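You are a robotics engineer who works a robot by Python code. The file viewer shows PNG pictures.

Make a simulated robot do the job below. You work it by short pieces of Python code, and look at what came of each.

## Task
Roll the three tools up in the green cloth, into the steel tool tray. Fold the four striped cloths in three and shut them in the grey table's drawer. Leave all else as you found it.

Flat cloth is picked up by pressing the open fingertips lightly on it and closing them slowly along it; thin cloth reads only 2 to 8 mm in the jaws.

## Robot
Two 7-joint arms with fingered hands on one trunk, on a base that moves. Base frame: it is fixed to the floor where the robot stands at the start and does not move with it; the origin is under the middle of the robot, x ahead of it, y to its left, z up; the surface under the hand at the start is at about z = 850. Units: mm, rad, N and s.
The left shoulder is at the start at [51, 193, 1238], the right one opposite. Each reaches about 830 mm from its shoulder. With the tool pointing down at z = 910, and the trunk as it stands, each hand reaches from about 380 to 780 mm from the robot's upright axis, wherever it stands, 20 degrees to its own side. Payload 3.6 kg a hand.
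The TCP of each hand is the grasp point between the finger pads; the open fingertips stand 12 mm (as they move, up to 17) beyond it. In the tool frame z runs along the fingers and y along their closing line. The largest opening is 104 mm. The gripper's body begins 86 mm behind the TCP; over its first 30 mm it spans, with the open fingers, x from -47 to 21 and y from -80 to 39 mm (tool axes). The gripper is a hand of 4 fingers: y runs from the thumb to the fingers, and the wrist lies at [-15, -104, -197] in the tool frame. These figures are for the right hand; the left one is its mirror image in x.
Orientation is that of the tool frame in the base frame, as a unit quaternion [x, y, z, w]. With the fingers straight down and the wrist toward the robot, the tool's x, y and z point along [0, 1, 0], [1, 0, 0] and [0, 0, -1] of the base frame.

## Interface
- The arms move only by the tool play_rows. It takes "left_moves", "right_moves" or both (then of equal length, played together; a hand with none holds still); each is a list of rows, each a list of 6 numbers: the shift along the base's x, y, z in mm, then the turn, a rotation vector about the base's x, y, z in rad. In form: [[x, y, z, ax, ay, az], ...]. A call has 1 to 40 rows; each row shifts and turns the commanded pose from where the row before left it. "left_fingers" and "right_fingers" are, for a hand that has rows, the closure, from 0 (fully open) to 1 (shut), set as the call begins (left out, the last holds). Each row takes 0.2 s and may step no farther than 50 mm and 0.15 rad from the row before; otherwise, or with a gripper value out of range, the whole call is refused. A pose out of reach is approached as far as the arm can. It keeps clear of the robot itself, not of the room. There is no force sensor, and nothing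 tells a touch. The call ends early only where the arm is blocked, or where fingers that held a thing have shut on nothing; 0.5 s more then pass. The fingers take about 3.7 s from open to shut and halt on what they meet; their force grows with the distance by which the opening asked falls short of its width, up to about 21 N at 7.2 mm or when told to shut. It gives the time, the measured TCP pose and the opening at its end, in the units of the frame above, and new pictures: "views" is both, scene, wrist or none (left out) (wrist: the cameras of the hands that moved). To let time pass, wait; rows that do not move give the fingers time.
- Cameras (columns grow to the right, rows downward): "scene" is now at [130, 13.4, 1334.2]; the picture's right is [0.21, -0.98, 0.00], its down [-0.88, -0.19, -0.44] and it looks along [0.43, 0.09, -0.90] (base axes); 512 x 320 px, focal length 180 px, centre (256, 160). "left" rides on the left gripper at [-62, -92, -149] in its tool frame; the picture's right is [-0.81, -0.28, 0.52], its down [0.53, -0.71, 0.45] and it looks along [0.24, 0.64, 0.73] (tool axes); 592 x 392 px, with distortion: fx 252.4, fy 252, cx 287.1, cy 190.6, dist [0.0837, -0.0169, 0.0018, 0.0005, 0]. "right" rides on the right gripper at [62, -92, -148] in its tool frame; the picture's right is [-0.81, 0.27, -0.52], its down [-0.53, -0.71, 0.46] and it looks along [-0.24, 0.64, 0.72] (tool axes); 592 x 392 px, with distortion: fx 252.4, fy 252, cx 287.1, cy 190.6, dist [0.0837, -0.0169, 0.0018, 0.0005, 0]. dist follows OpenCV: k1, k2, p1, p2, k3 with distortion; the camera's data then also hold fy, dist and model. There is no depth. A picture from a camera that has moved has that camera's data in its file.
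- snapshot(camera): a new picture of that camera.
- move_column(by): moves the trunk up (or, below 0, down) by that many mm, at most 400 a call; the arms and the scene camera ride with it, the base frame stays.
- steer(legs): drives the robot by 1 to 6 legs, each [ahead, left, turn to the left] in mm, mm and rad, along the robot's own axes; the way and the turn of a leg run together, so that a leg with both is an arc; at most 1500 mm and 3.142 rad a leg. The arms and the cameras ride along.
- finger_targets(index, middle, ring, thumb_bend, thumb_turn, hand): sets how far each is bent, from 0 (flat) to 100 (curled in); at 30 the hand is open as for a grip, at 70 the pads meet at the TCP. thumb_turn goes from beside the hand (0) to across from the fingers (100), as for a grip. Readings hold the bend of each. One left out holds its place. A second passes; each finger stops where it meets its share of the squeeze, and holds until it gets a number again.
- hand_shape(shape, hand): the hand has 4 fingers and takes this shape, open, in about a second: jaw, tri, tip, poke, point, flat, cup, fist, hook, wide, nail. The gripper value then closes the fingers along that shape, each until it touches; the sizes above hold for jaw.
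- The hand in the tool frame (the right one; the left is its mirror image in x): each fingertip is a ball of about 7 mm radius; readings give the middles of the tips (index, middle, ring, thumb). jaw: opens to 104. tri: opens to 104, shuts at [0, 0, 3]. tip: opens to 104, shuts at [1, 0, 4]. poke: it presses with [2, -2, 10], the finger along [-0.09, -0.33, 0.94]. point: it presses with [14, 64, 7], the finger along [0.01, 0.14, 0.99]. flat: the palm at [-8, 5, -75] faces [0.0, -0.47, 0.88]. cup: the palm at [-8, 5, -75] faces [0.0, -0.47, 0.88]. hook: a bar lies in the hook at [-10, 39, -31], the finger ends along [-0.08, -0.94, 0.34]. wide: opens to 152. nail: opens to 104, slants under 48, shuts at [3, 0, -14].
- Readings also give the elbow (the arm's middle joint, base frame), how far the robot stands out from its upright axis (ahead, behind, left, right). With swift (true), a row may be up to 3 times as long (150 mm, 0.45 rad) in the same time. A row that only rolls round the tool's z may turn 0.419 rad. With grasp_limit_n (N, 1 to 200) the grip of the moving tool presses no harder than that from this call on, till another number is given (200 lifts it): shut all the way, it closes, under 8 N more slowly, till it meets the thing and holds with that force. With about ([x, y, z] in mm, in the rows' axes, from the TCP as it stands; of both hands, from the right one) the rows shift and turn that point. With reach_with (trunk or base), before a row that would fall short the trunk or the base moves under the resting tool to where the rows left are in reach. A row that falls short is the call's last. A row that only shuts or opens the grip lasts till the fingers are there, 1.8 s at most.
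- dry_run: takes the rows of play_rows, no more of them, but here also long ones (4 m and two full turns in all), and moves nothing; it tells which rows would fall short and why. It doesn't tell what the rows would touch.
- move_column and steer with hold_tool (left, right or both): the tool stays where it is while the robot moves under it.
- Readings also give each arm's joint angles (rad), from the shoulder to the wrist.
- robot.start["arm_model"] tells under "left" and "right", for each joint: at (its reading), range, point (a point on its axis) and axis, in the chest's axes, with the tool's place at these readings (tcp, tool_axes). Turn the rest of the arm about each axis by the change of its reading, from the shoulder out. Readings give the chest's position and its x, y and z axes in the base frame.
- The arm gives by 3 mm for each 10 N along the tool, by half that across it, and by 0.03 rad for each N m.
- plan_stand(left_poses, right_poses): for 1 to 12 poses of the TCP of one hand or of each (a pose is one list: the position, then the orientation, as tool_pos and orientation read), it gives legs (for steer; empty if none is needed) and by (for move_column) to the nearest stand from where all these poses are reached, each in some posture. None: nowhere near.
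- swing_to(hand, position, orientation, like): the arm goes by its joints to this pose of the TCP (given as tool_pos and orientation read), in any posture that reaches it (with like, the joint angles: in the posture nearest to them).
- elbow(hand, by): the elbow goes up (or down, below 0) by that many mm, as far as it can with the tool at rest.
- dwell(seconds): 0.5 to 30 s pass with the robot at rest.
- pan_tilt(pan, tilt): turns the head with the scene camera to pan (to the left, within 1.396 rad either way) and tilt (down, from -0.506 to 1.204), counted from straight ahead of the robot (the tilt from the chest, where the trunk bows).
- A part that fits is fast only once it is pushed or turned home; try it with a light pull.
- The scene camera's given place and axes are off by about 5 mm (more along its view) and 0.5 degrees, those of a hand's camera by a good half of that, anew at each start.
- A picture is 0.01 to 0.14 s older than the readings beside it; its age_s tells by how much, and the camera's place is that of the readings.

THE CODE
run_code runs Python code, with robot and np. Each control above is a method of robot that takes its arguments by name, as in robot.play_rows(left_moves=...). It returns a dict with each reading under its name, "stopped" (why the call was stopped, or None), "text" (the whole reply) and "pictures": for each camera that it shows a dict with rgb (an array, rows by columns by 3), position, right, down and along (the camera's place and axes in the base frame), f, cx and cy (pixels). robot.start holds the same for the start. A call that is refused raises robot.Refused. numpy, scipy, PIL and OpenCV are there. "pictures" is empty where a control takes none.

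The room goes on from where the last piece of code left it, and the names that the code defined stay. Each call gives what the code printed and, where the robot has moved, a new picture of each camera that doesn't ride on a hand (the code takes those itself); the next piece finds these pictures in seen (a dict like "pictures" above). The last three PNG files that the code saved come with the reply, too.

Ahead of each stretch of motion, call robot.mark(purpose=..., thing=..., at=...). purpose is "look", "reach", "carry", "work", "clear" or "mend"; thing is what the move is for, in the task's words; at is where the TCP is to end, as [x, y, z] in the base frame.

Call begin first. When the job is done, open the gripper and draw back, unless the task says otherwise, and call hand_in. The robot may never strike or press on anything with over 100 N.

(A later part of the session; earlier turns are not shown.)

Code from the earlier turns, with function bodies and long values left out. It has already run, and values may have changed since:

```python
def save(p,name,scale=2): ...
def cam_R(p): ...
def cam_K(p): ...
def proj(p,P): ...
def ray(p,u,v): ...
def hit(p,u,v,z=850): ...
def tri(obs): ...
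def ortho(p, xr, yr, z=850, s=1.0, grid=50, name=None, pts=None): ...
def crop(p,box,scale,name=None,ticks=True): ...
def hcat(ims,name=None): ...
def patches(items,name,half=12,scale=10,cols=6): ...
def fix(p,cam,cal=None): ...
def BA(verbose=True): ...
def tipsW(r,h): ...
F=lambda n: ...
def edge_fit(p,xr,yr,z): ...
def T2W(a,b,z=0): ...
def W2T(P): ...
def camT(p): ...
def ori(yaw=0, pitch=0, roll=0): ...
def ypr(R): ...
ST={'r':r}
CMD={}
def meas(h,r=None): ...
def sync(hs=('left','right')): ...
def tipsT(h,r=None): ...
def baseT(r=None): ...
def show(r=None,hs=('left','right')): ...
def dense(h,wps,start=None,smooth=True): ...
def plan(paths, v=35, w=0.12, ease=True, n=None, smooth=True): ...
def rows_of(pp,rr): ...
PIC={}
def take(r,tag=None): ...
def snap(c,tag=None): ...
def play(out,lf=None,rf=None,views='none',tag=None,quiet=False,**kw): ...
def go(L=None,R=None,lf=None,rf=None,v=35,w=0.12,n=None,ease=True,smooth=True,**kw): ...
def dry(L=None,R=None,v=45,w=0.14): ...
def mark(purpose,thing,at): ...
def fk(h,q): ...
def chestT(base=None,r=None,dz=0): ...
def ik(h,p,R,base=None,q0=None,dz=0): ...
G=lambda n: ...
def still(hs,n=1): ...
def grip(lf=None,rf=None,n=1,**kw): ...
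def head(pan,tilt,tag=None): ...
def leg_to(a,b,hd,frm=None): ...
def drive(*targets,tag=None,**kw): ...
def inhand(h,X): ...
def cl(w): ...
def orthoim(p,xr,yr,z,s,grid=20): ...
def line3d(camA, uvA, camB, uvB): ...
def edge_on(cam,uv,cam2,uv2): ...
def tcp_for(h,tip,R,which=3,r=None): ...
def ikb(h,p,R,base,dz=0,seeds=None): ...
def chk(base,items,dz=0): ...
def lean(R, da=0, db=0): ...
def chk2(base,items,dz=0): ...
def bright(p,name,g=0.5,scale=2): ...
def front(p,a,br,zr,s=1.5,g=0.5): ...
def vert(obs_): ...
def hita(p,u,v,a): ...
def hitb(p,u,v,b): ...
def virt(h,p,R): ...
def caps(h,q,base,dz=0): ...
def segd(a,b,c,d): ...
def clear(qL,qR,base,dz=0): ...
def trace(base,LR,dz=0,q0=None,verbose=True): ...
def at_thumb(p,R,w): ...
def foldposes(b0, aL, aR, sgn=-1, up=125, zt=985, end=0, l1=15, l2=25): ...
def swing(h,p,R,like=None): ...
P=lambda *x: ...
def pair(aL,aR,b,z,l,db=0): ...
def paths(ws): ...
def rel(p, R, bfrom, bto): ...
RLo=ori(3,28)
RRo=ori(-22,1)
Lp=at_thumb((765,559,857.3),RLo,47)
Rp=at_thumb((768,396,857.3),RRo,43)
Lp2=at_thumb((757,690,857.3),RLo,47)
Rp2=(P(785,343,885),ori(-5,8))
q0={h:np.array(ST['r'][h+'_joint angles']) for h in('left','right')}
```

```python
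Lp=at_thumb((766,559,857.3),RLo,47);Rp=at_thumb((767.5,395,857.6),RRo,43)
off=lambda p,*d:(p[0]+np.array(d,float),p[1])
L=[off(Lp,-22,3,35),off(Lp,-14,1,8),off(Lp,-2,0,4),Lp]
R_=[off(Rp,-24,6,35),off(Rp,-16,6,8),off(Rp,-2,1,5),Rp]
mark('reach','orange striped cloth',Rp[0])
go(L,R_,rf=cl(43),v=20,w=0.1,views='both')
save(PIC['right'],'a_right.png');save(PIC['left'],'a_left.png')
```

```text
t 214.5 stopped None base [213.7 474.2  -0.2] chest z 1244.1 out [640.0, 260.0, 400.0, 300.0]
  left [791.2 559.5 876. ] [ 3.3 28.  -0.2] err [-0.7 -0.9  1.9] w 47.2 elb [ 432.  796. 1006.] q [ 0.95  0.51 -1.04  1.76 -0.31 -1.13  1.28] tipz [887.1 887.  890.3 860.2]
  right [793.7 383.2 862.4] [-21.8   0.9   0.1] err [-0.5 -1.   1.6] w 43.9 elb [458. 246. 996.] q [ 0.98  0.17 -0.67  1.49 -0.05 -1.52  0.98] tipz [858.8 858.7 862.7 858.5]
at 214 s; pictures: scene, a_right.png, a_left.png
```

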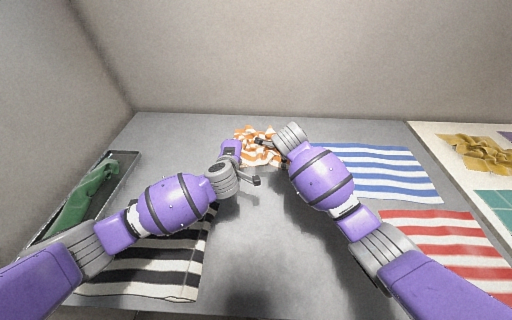

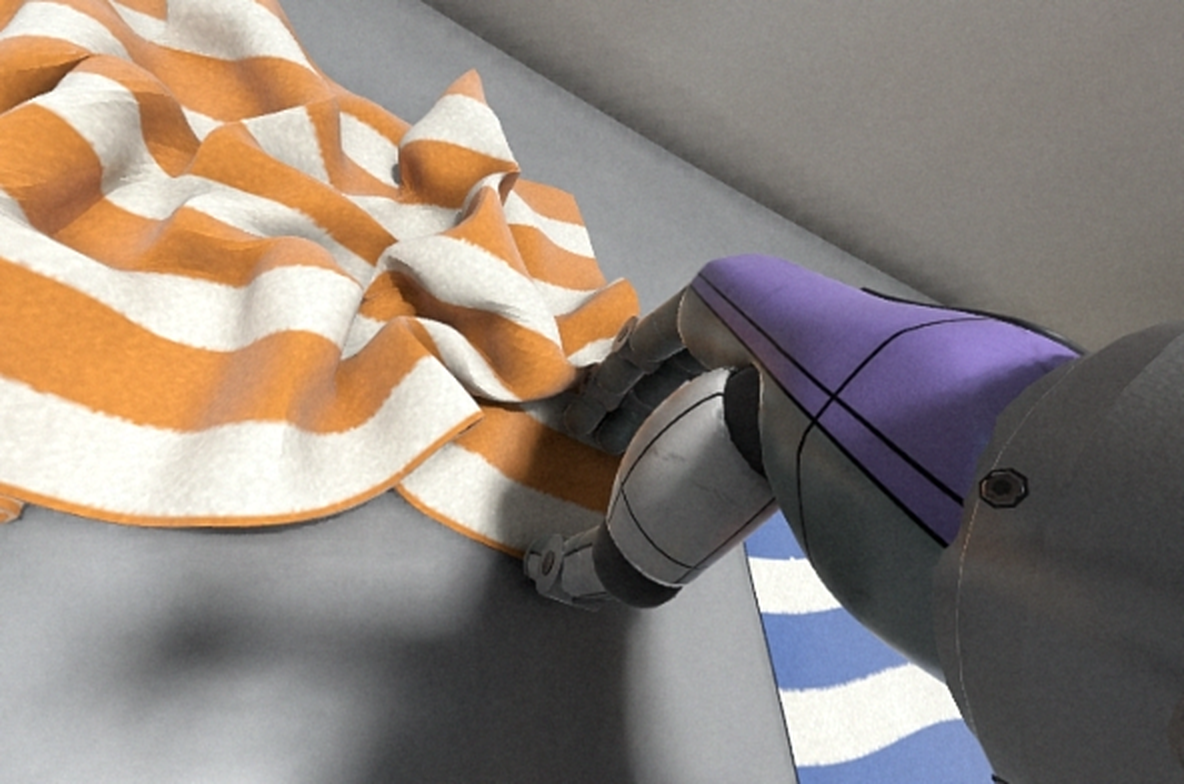

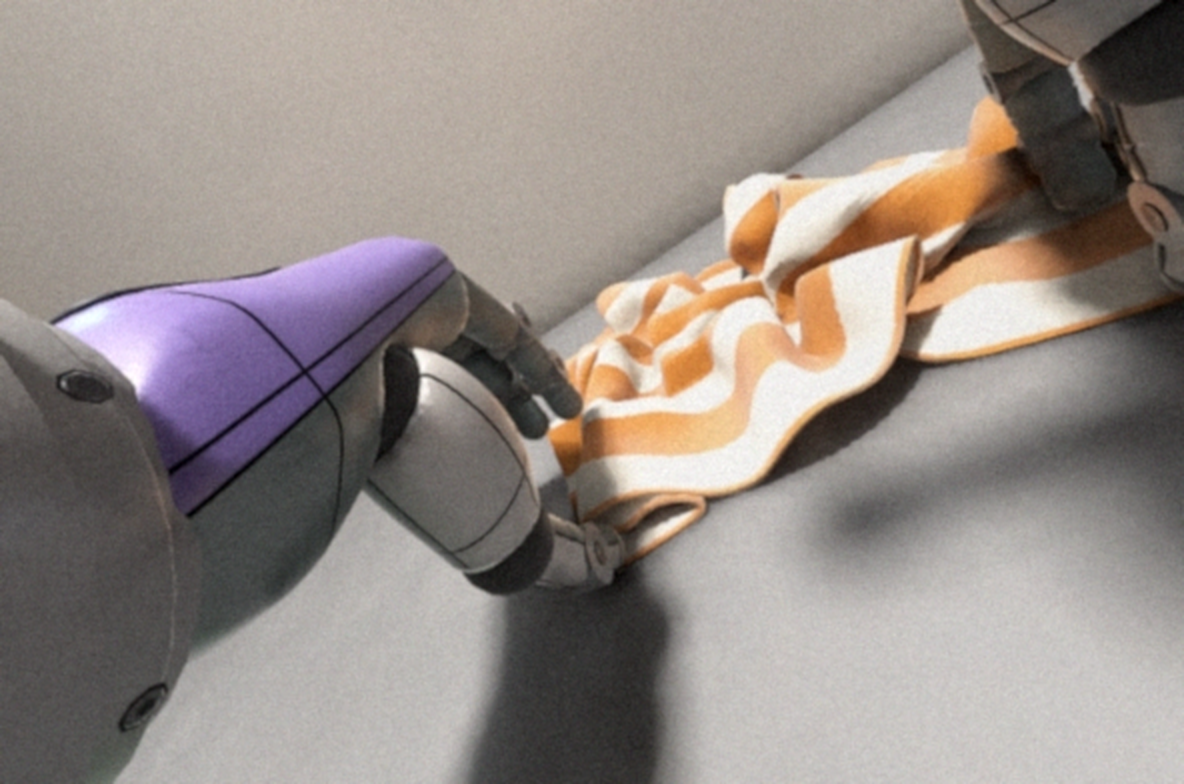

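```python
mark('work','orange striped cloth',Lp2[0])
grip(None,1,n=1,quiet=True)
Lp2=at_thumb((756,686,857.3),RLo,47);Rp2=(P(783,343,878),ori(-5,5))
go([Lp2],[Rp2],v=16,views='both')
save(PIC['right'],'a_right.png');save(PIC['left'],'a_left.png')
```

```text
t 219.9 stopped None base [213.8 474.2  -0.2] chest z 1243.9 out [610.0, 260.0, 490.0, 370.0]
  left [782.2 684.5 877.4] [ 3.4 28.  -0.6] err [ 0.3 -2.9  3.3] w 47.9 elb [ 386.  882. 1046.] q [ 0.86  0.84 -0.94  1.85 -0.2  -0.9   1.33] tipz [888.5 888.3 891.5 858.9]
  right [781.7 341.6 878.7] [-4.9  4.8  0.1] err [-1.3 -1.4  0.7] w 0.0 elb [431. 177. 994.] q [ 0.9   0.39 -0.63  1.71  0.15 -1.36  0.73] tipz [874.5 874.7 878.7 875. ]
at 220 s; pictures: scene, a_right.png, a_left.png
```

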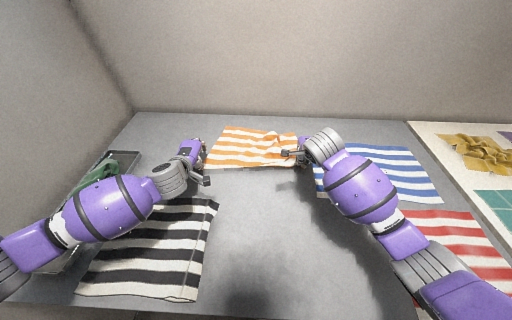

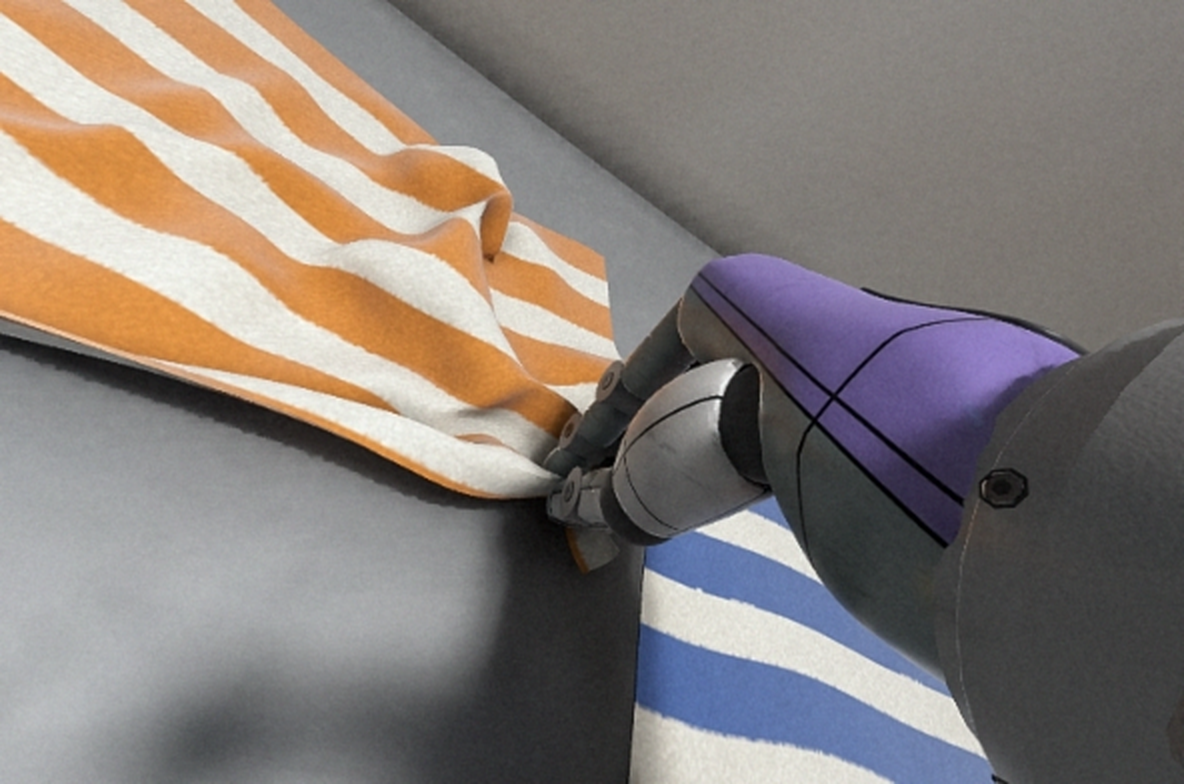

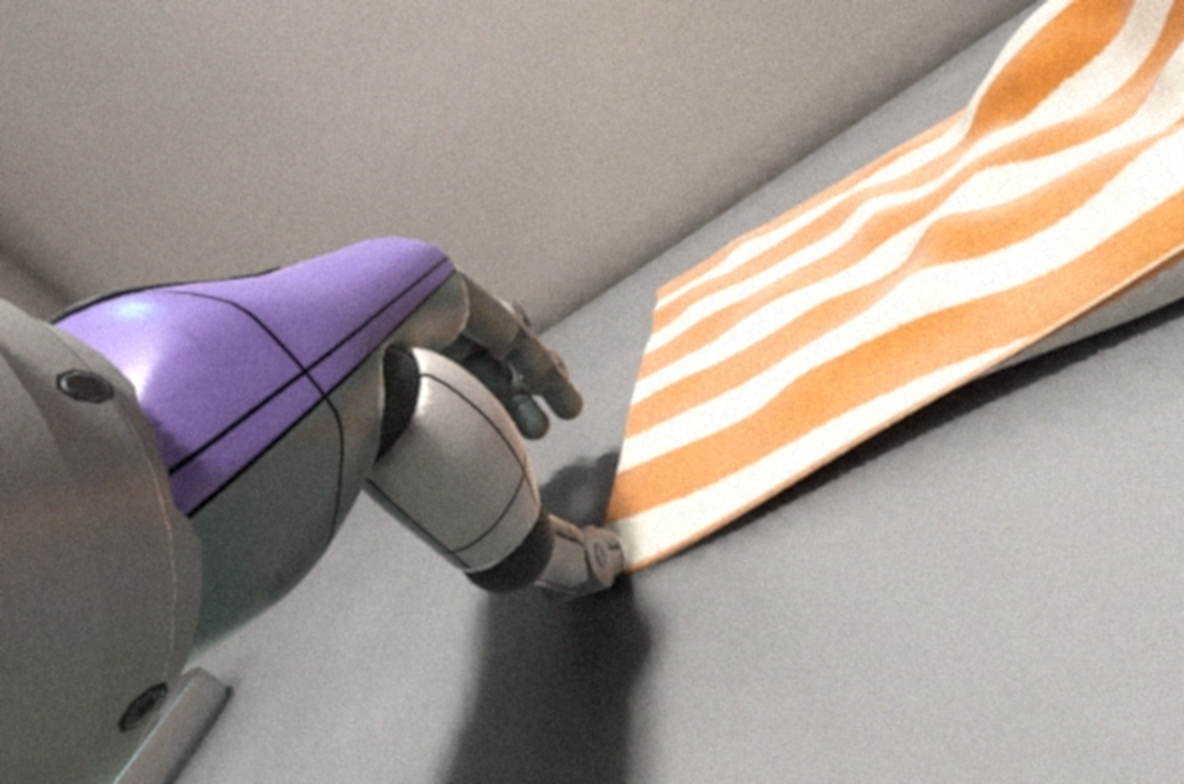

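```python
hcat([orthoim(PIC[c],(720,1060),(280,720),852,1.5,20) for c in ['scene','left']],'o1.png');
print(tipsT('left').round(1))
for u,v in [(304,260),(309,238),(322,178),(328,146),(315,286),(360,260)]: print(hit(PIC['left'],u,v,851).round(0))
```

```text
[[812.3 680.4 888.5]
 [810.7 697.2 888.3]
 [808.4 713.  891.5]
 [755.6 682.8 858.9]]
[781. 684. 851.]
[804. 678. 851.]
[900. 657. 851.]
[992. 638. 851.]
[752. 676. 851.]
[756. 643. 851.]
at 220 s; pictures: o1.png
```

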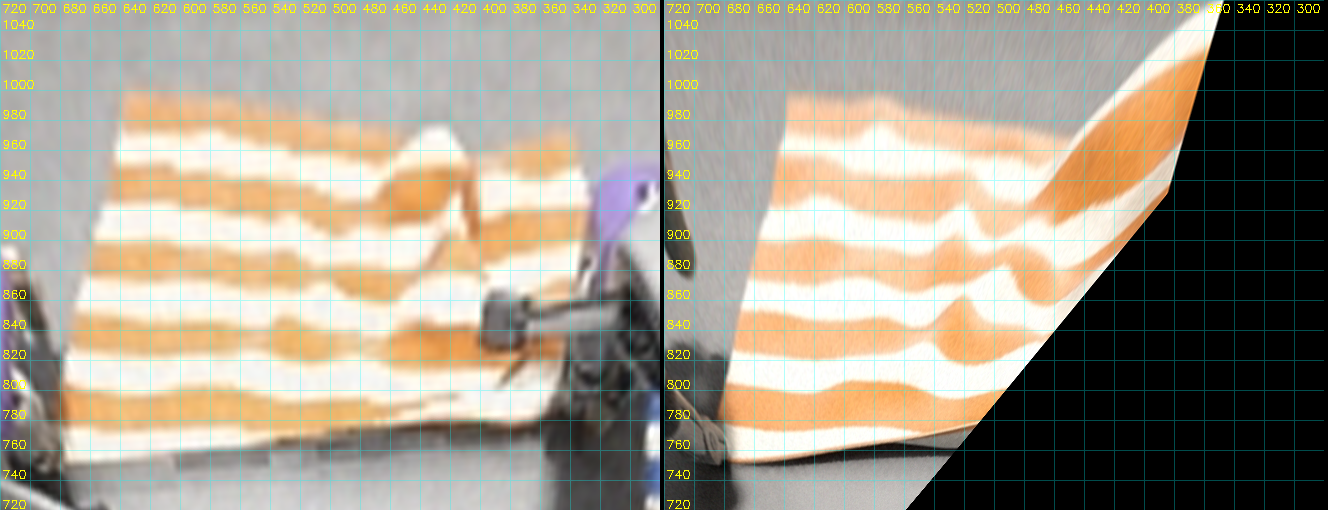

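```python
th=P(756,684,857.3)
L=[at_thumb(th+[0,0,0.5],ori(-12,15),47.5),at_thumb(th+[0,-1,0.4],ori(-27,0.5),47.5)]
mark('reach','orange striped cloth',L[-1][0])
go(L,None,w=0.13)
mark('work','orange striped cloth',(790,672,1115))
grip(1,None,n=1,quiet=True)
pl=CMD['left'][0];pr=CMD['right'][0]
L=[(P(783,670,910),ori(-22,5)),(P(785,671,1010),ori(-12,15)),(P(785,672,1115),ori(-8,22))]
R_=[(P(783,342,915),ori(-3,6)),(P(785,341,1010),ori(3,15)),(P(785,340,1115),ori(6,22))]
d=dry(L,R_)
assert 'every row is in reach' in d['text']
go(L,R_,v=32,views='both')
save(PIC['scene'],'a_scene.png');save(PIC['right'],'a_right.png');save(PIC['left'],'a_left.png')
```

```text
t 222.1 stopped None base [213.8 474.2  -0.2] chest z 1244.0 out [640.0, 260.0, 480.0, 370.0]
  left [783.8 667.5 863. ] [-26.7   0.5  -0. ] err [ 0.2 -1.4  2.3] w 48.2 elb [ 461.  884. 1128.] q [ 1.41  0.86 -1.36  1.54  1.04 -0.73  0.32] tipz [859.2 858.5 862.7 859.1]
every row is in reach
left fingertips at the last pose, as now bent (base frame): [[875.0, 556.0, 1116.0], [881.0, 572.0, 1117.0], [882.0, 588.0, 1120.0], [855.0, 568.0, 1108.0]]
right fingertips at the last pose, as now bent (base frame): [[826.0, 242.0, 1113.0], [826.0, 226.0, 1113.0], [820.0, 208.0, 1115.0], [816.0, 235.0, 1110.0]]
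STOPPED stopped in row 3 (left hand): the held thing left the tool; the commanded pose is now the measured one
t 224.5 stopped stopped in row 3 (left hand): the held thing left the tool; the commanded pose is now the measured one base [213.7 474.2  -0.2] chest z 1243.9 out [620.0, 260.0, 500.0, 380.0]
  left [783.1 668.9 913.2] [-21.7   5.2   0.1] err [0. 0. 0.] w 0.0 elb [ 447.  901. 1140.] q [ 1.42  0.94 -1.29  1.71  0.9  -0.79  0.53] tipz [909.4 909.1 913.1 908.8]
  right [782.4 340.5 917.7] [-2.5  6.6  0.2] err [0. 0. 0.] w 0.0 elb [ 438.  165. 1005.] q [ 0.95  0.43 -0.62  1.8   0.21 -1.41  0.7 ] tipz [913.6 913.9 917.7 913.8]
Traceback (most recent call last):
  File "code92", line 13, in <module>
    go(L,R_,v=32,views='both')
    ~~^^^^^^^^^^^^^^^^^^^^^^^^
  File "code8", line 88, in go
    return play(plan(paths,v,w,ease,n,smooth),lf,rf,**kw)
  File "code8", line 78, in play
    print('STOPPED',r['stopped']);sync(list(out));take(r,tag);show(r);raise RuntimeError('stopped')
                                                                      ^^^^^^^^^^^^^^^^^^^^^^^^^^^^^
RuntimeError: stopped
at 225 s; pictures: scene
```

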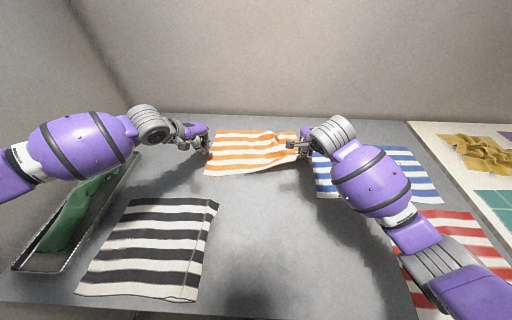

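```python
snap('left');snap('right');snap('scene')
hcat([orthoim(PIC[c],(700,1060),(280,720),852,1.5,20) for c in ['scene','left']],'o1.png');
save(PIC['right'],'a_right.png');save(PIC['left'],'a_left.png')
```

```text
at 227 s; pictures: o1.png, a_right.png, a_left.png
```

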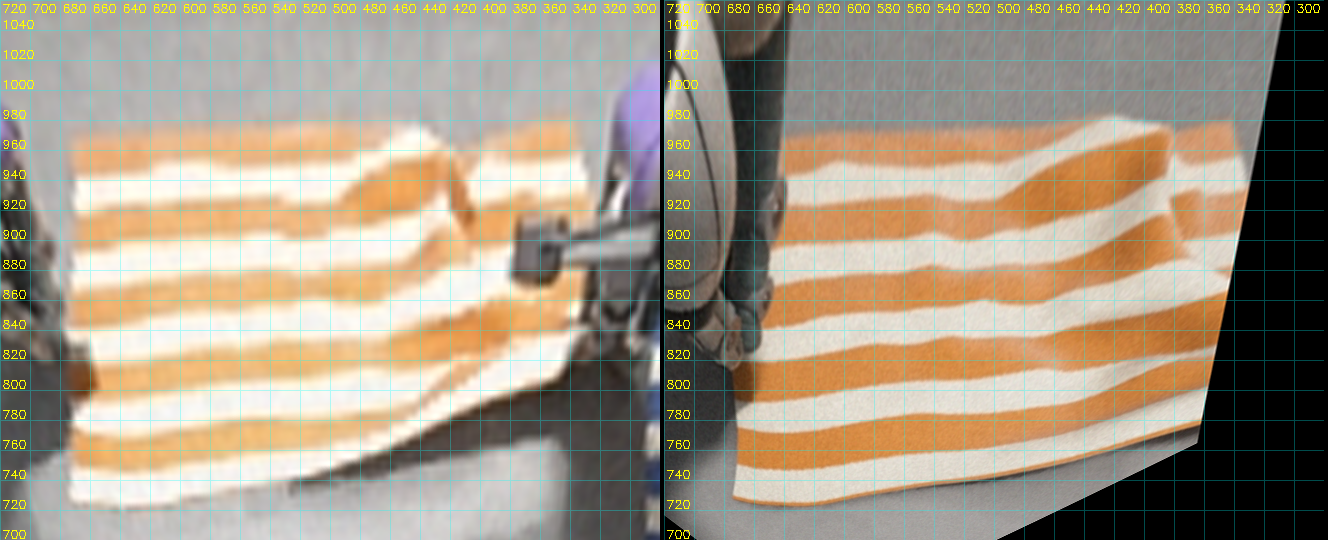

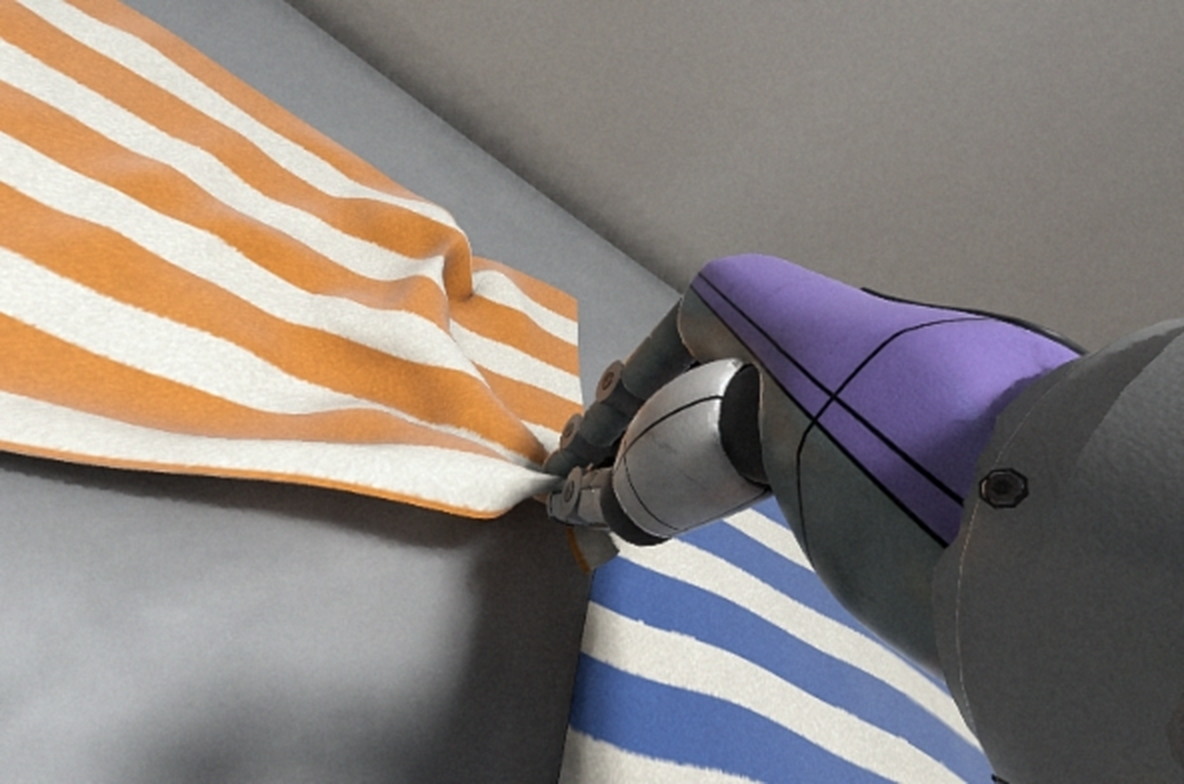

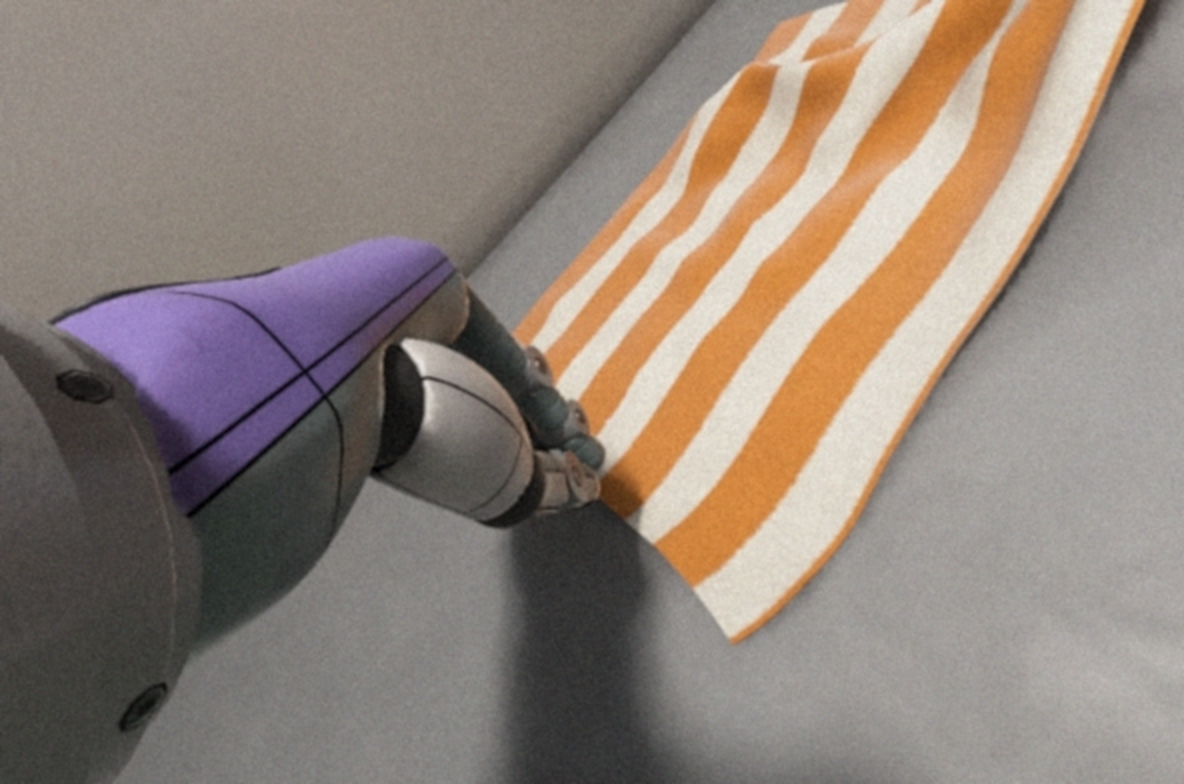

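```python
RLo=ori(-4,0.5)
Lp=at_thumb((736,651,857.3),RLo,46)
mark('mend','orange striped cloth',Lp[0])
go([off(Lp,4,4,25),off(Lp,0,0,10),Lp],None,lf=cl(46),n=10)
grip(1,None,n=1,quiet=True)
mark('work','orange striped cloth',(780,660,1115))
pl=CMD['left'][0];pr=CMD['right'][0]
L=[(pl+[3,2,55],ori(-5,6))]
R_=[(pr+[0,0,5],ori(-1,7))]
go(L,R_,v=20,views='both')
save(PIC['scene'],'a_scene.png');save(PIC['left'],'a_left.png')
```

```text
t 229.0 stopped None base [213.7 474.2  -0.2] chest z 1244.1 out [620.0, 260.0, 470.0, 380.0]
  left [766.4 648.3 863.1] [-4.   0.5  0. ] err [ 0.2 -0.6  2.8] w 46.2 elb [ 458.  872. 1103.] q [ 1.3   0.81 -1.27  1.72  0.59 -1.04  0.98] tipz [859.1 859.5 863.6 859. ]
t 233.3 stopped None base [213.8 474.2  -0.2] chest z 1243.9 out [610.0, 260.0, 490.0, 380.0]
  left [769.1 651.  915.2] [-5.   5.8 -0.1] err [-0.1  0.1 -0.1] w 0.0 elb [ 451.  890. 1123.] q [ 1.35  0.89 -1.24  1.86  0.57 -1.06  1.01] tipz [910.5 911.9 913.8 909.8]
  right [782.6 340.5 922.6] [-1.3  6.9  0.3] err [ 0.2  0.  -0.1] w 0.0 elb [ 439.  162. 1007.] q [ 0.95  0.44 -0.61  1.81  0.23 -1.4   0.68] tipz [918.5 918.8 922.5 918.6]
at 233 s; pictures: scene, a_scene.png, a_left.png
```

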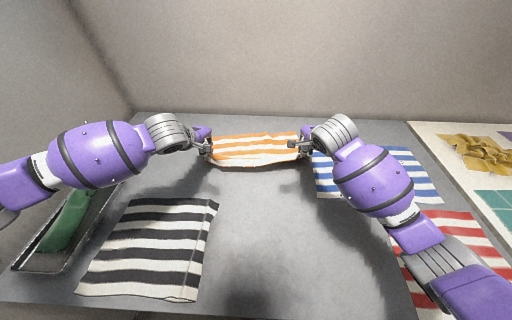

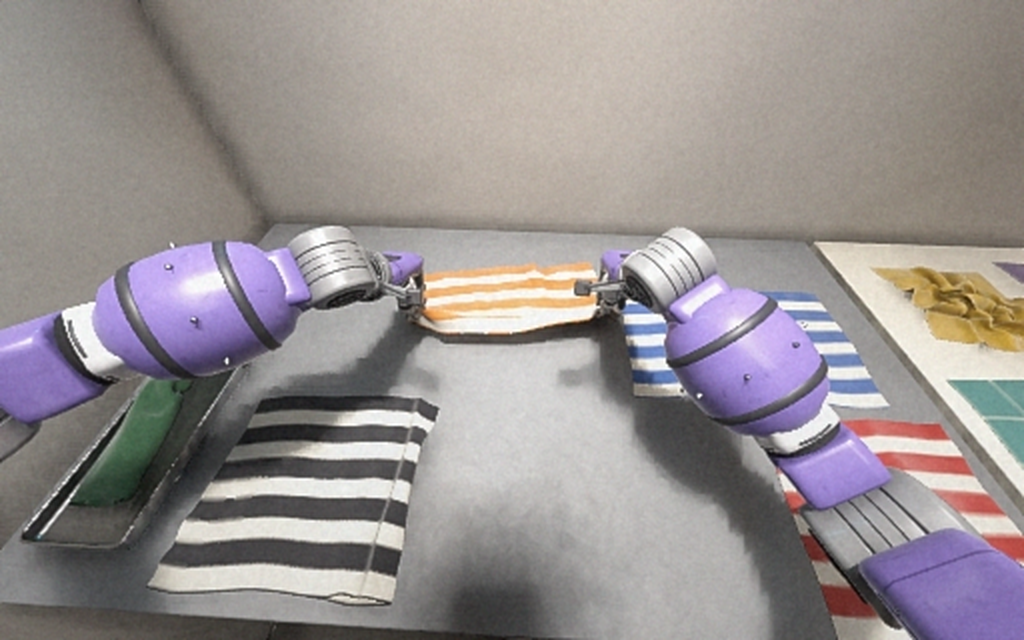

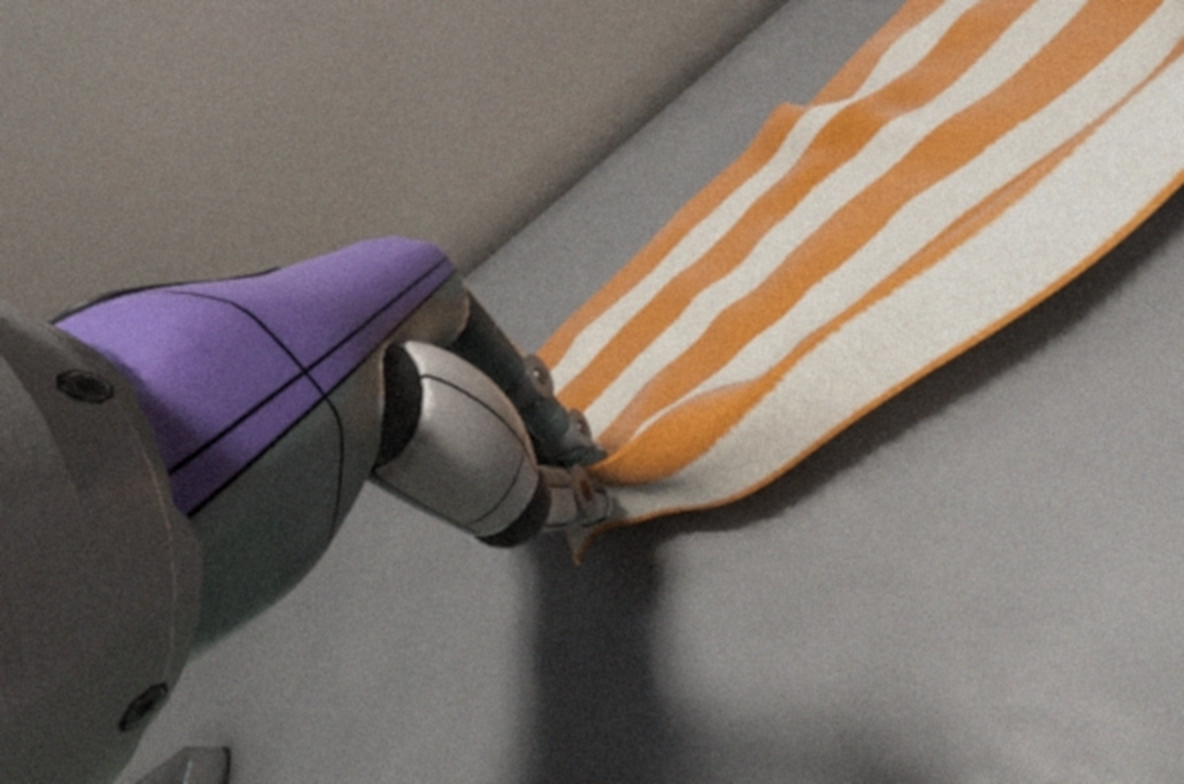

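```python
mark('carry','orange striped cloth',(785,668,1110))
L=[(P(778,662,1000),ori(-6,13)),(P(785,668,1105),ori(-8,20))]
R_=[(P(784,340,1003),ori(3,13)),(P(785,338,1105),ori(6,20))]
d=dry(L,R_)
assert 'every row is in reach' in d['text']
go(L,R_,v=32,views='both')
save(PIC['scene'],'a_scene.png');save(PIC['right'],'a_right.png');save(PIC['left'],'a_left.png')
```

```text
every row is in reach
left fingertips at the last pose, as now bent (base frame): [[864.0, 555.0, 1101.0], [867.0, 569.0, 1102.0], [871.0, 588.0, 1104.0], [854.0, 564.0, 1097.0]]
right fingertips at the last pose, as now bent (base frame): [[826.0, 241.0, 1102.0], [827.0, 225.0, 1103.0], [820.0, 207.0, 1105.0], [816.0, 234.0, 1100.0]]
t 235.5 stopped None base [213.7 474.2  -0.2] chest z 1244.1 out [610.0, 260.0, 520.0, 400.0]
  left [ 785.3  667.5 1104.7] [-7.7 19.9 -0.2] err [ 0.3 -0.5 -0.3] w 0.0 elb [ 441.  919. 1186.] q [ 1.58  1.03 -1.07  2.05  0.74 -1.14  0.91] tipz [1100.4 1101.7 1103.3 1096.7]
  right [ 785.3  338.4 1104.5] [ 5.9 19.9  0.3] err [ 0.3  0.4 -0.5] w 0.0 elb [ 482.  144. 1061.] q [ 1.18  0.5  -0.49  2.05  0.41 -1.57  0.58] tipz [1101.2 1101.8 1104.2 1099. ]
at 236 s; pictures: scene, a_scene.png, a_right.png, a_left.png
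```

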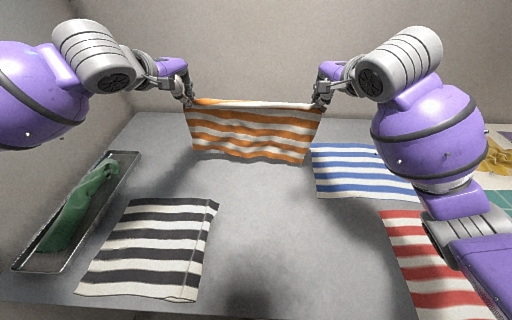

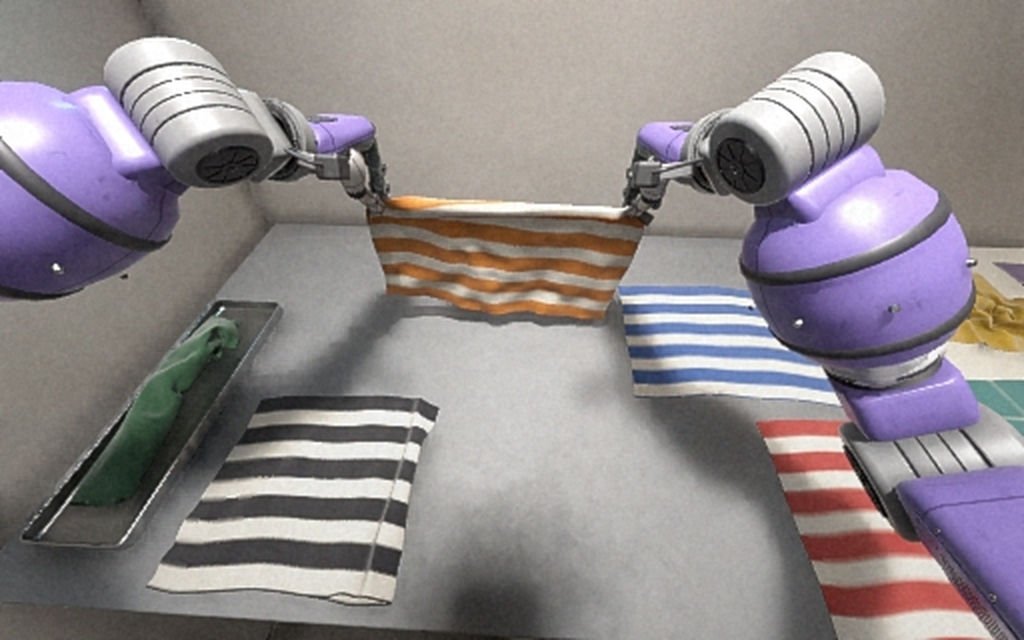

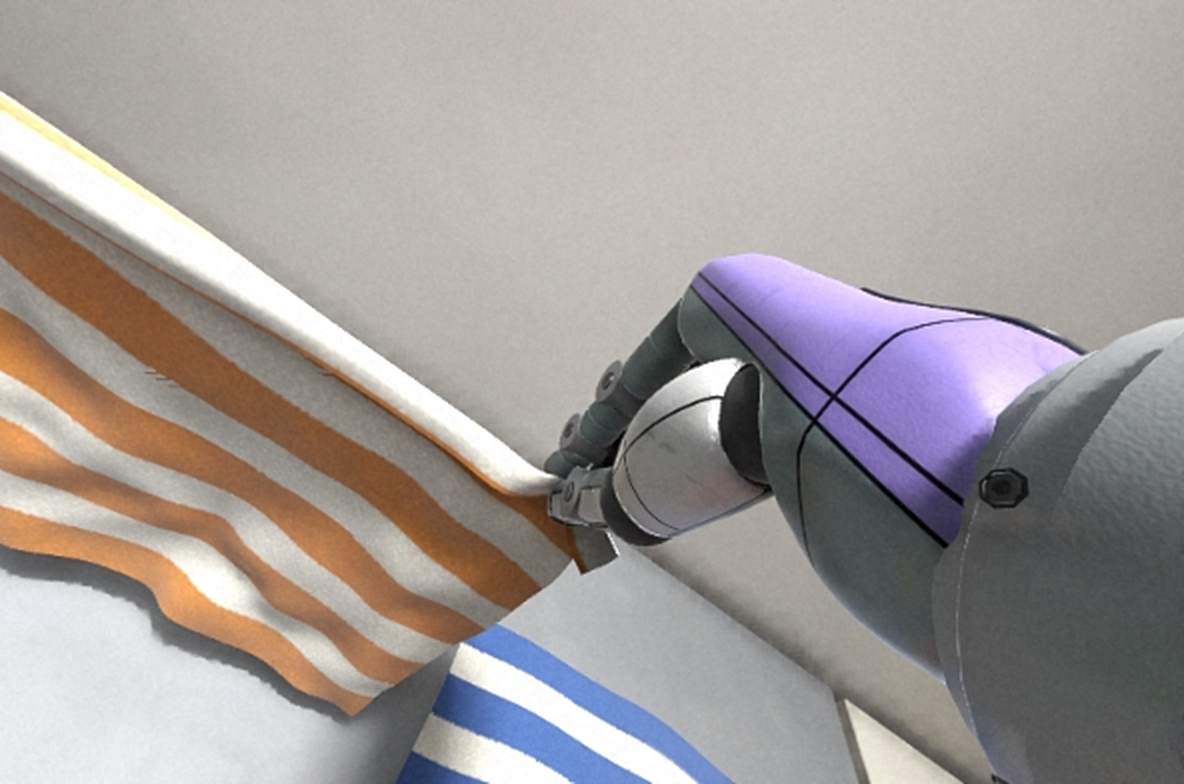

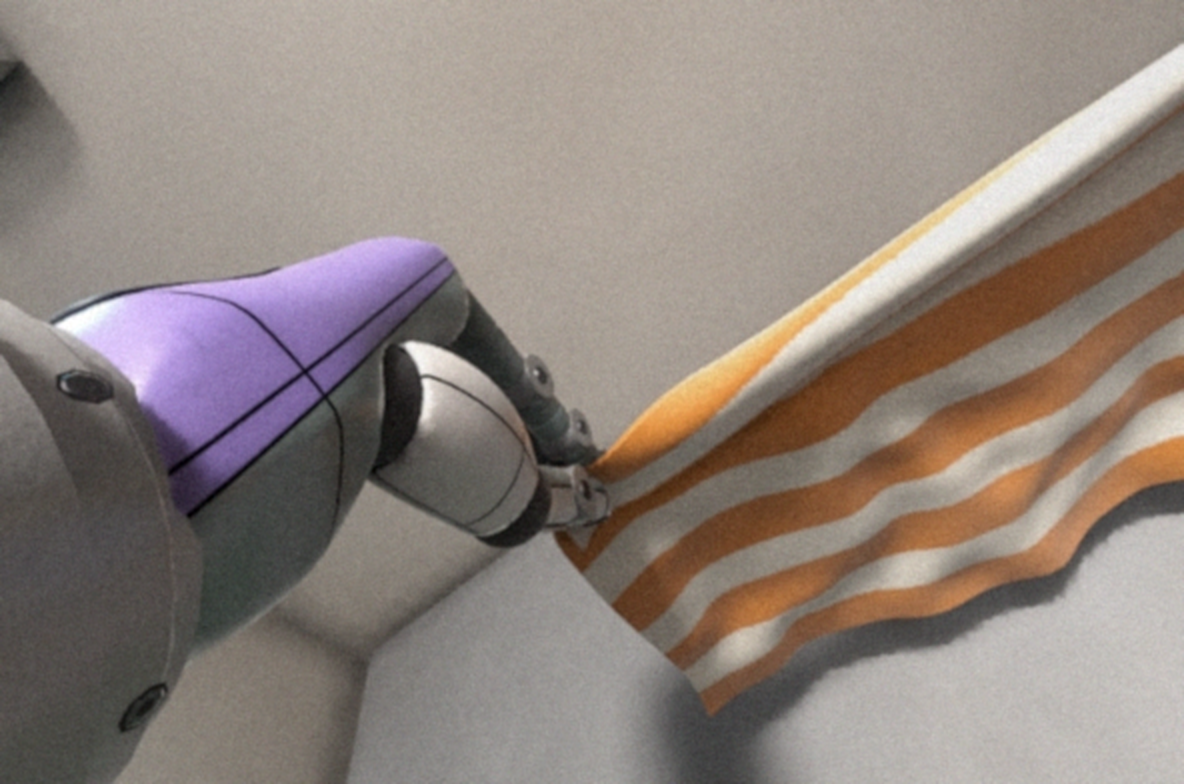

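```python
print(tri([(PIC['left'],355,358),(PIC['scene'],193,146)]),tri([(PIC['right'],176,358),(PIC['scene'],302,161)]))
mark('carry','orange striped cloth',(640,565,1105))
drive((60,375,0))
snap('left');snap('right')
save(PIC['scene'],'a_scene.png')
```

```text
(array([787.708, 704.264, 925.769]), [0.4324407577269664, 0.12709218900732416]) (array([797.227, 328.158, 862.829]), [2.892373847884534, 0.931861788685751])
t 238.1 stopped None base [ 58.7 377.6  -0.2] chest z 1244.2 out [610.0, 260.0, 520.0, 400.0]
  left [ 631.9  569.5 1105. ] [-7.4 19.9 -0.1] err [0. 0. 0.] w 0.0 elb [ 288.  820. 1186.] q [ 1.58  1.03 -1.07  2.05  0.74 -1.14  0.91] tipz [1100.7 1102.  1103.7 1097. ]
  right [ 633.3  240.2 1105.1] [ 6.1 20.   0.2] err [0. 0. 0.] w 0.0 elb [ 331.   45. 1061.] q [ 1.18  0.5  -0.49  2.05  0.41 -1.57  0.58] tipz [1101.9 1102.4 1104.8 1099.6]
at 239 s; pictures: scene, a_scene.png
```

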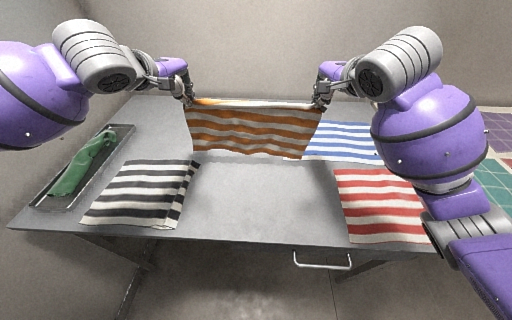

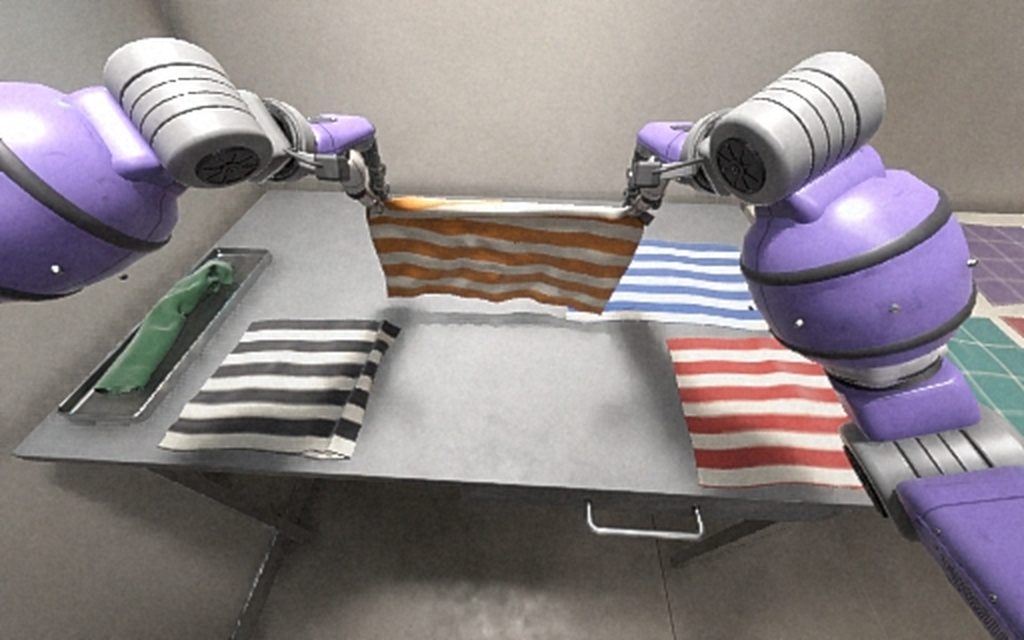

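```python
crop(PIC['scene'],(170,85,340,175),6,'c1.png');save(PIC['right'],'a_right.png');save(PIC['left'],'a_left.png')
```

```text
at 239 s; pictures: c1.png, a_right.png, a_left.png
```

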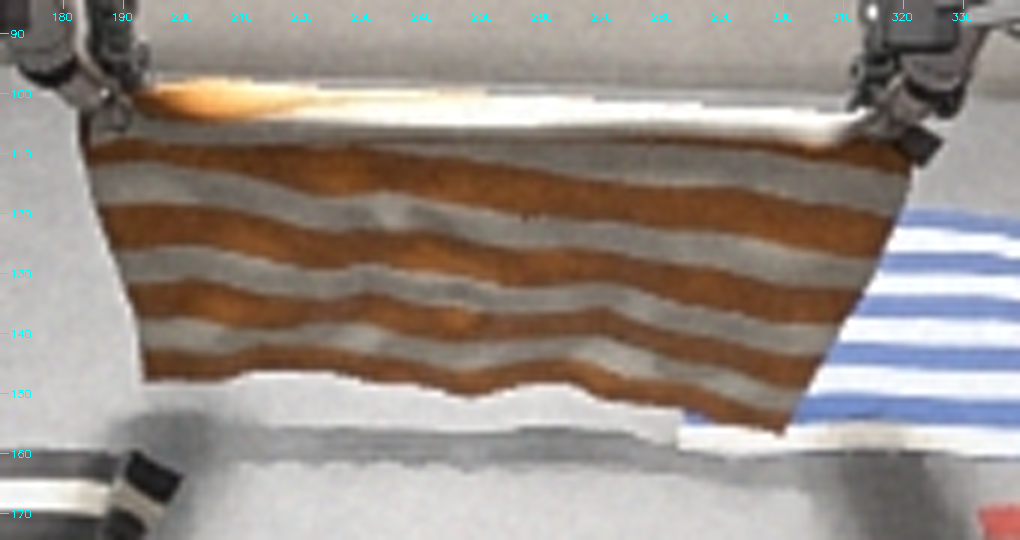

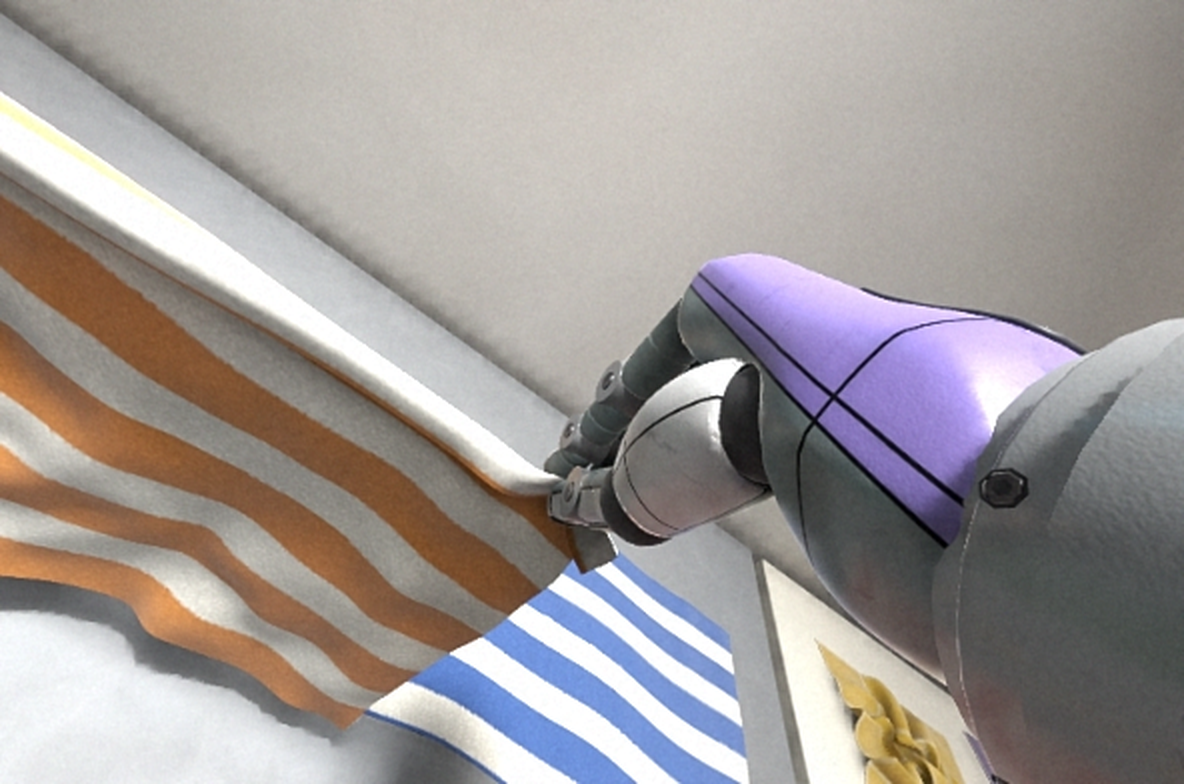

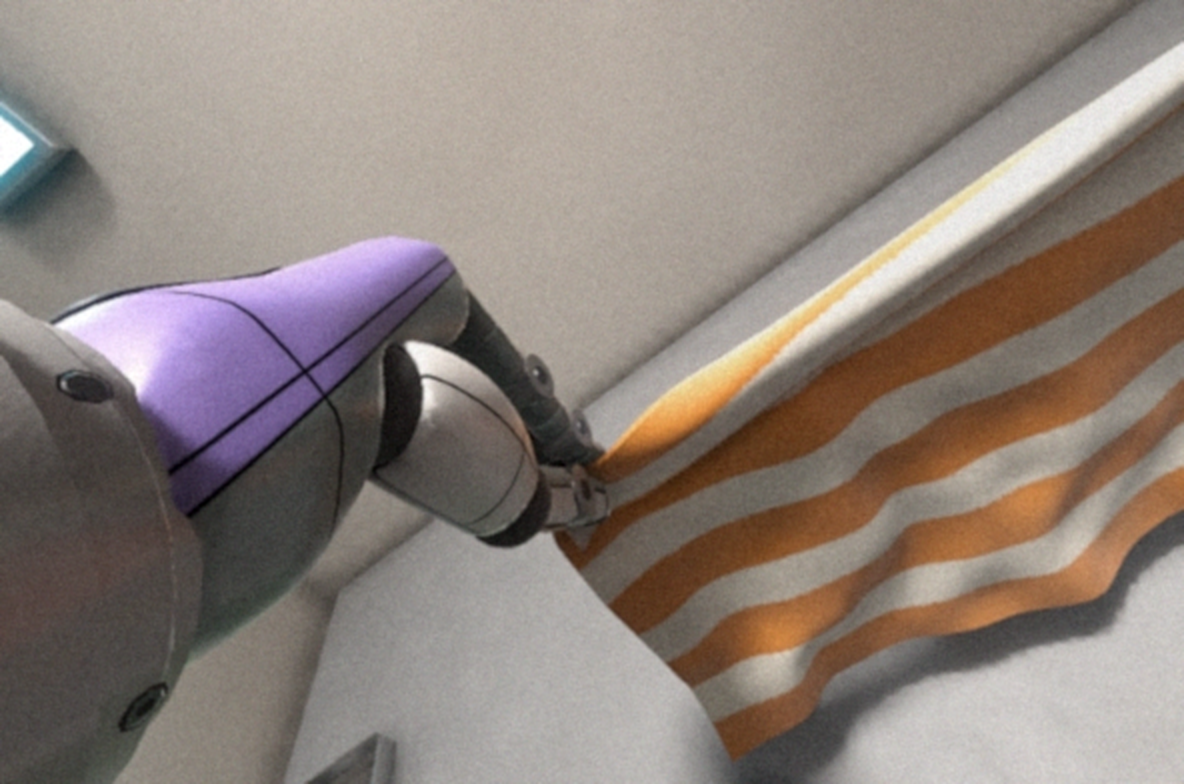

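```python
print(tri([(PIC['left'],367,380),(PIC['scene'],193.5,148)]),tri([(PIC['right'],172,365),(PIC['scene'],300,157)]))
for u,v in [(193.5,148),(247,150),(300,157),(183,108),(322,113)]: print(hita(PIC['scene'],u,v,632).round(0))
ortho(PIC['scene'],(350,700),(100,700),853,1.6,20,'o1.png');
```

```text
(array([606.498, 595.479, 944.705]), [4.983038041246261, 1.323832805471311]) (array([618.664, 243.891, 911.921]), [2.4645138173839642, 0.7495473030044948])
[632. 605. 920.]
[632. 423. 921.]
[632. 242. 898.]
[ 632.  594. 1075.]
[ 632.  217. 1075.]
at 239 s; pictures: o1.png
```

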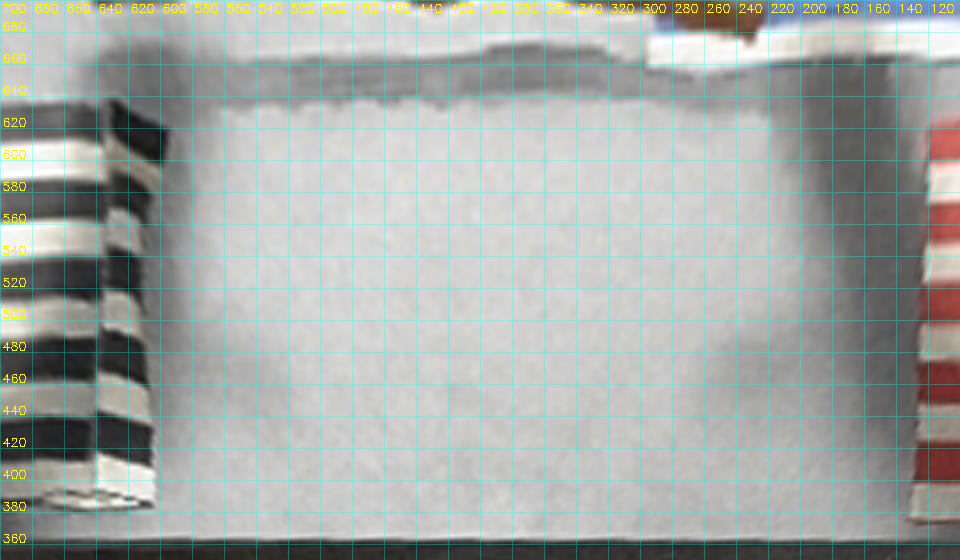

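```python
mark('carry','orange striped cloth',(459,558,864))
L=[(P(645,560,1055),ori(-6,19)),(P(636,559,1033),ori(-6,17)),(P(545,559,955),ori(-5,4)),(P(470,559,900),ori(-4,-11)),(P(452,559,880),ori(-4,-14)),(P(458,559,864),ori(-4,-10))]
R_=[(P(646,230,1077),ori(6,19)),(P(636,229,1055),ori(6,17)),(P(535,228,965),ori(5,4)),(P(450,228,902),ori(4,-11)),(P(430,228,880),ori(4,-14)),(P(436,228,864),ori(4,-10))]
d=dry(L,R_)
assert 'every row is in reach' in d['text']
go(L,R_,v=24,views='both')
save(PIC['scene'],'a_scene.png');save(PIC['right'],'a_right.png');save(PIC['left'],'a_left.png')
```

```text
every row is in reach
left fingertips at the last pose, as now bent (base frame): [[525.0, 490.0, 859.0], [527.0, 503.0, 861.0], [532.0, 523.0, 862.0], [514.0, 498.0, 862.0]]
right fingertips at the last pose, as now bent (base frame): [[465.0, 177.0, 859.0], [465.0, 161.0, 859.0], [460.0, 143.0, 864.0], [455.0, 170.0, 862.0]]
t 243.4 stopped None base [ 58.3 377.4  -0.2] chest z 1243.3 out [460.0, 260.0, 520.0, 440.0]
  left [458.  558.6 864.5] [ -3.9 -10.2  -0.4] err [ 0.  -0.4  0.5] w 0.0 elb [ 246.  825. 1123.] q [ 1.2   1.07 -1.31  2.21  0.63 -1.24  1.15] tipz [859.7 861.2 863.  862.5]
  right [436.3 228.7 864.2] [  4.1 -10.1   0.1] err [0.3 0.7 0.2] w 0.0 elb [185.   4. 988.] q [ 0.57  0.65 -0.59  2.28  0.37 -1.62  0.76] tipz [860.  859.2 864.6 861.7]
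at 244 s; pictures: scene, a_scene.png, a_right.png, a_left.png
```

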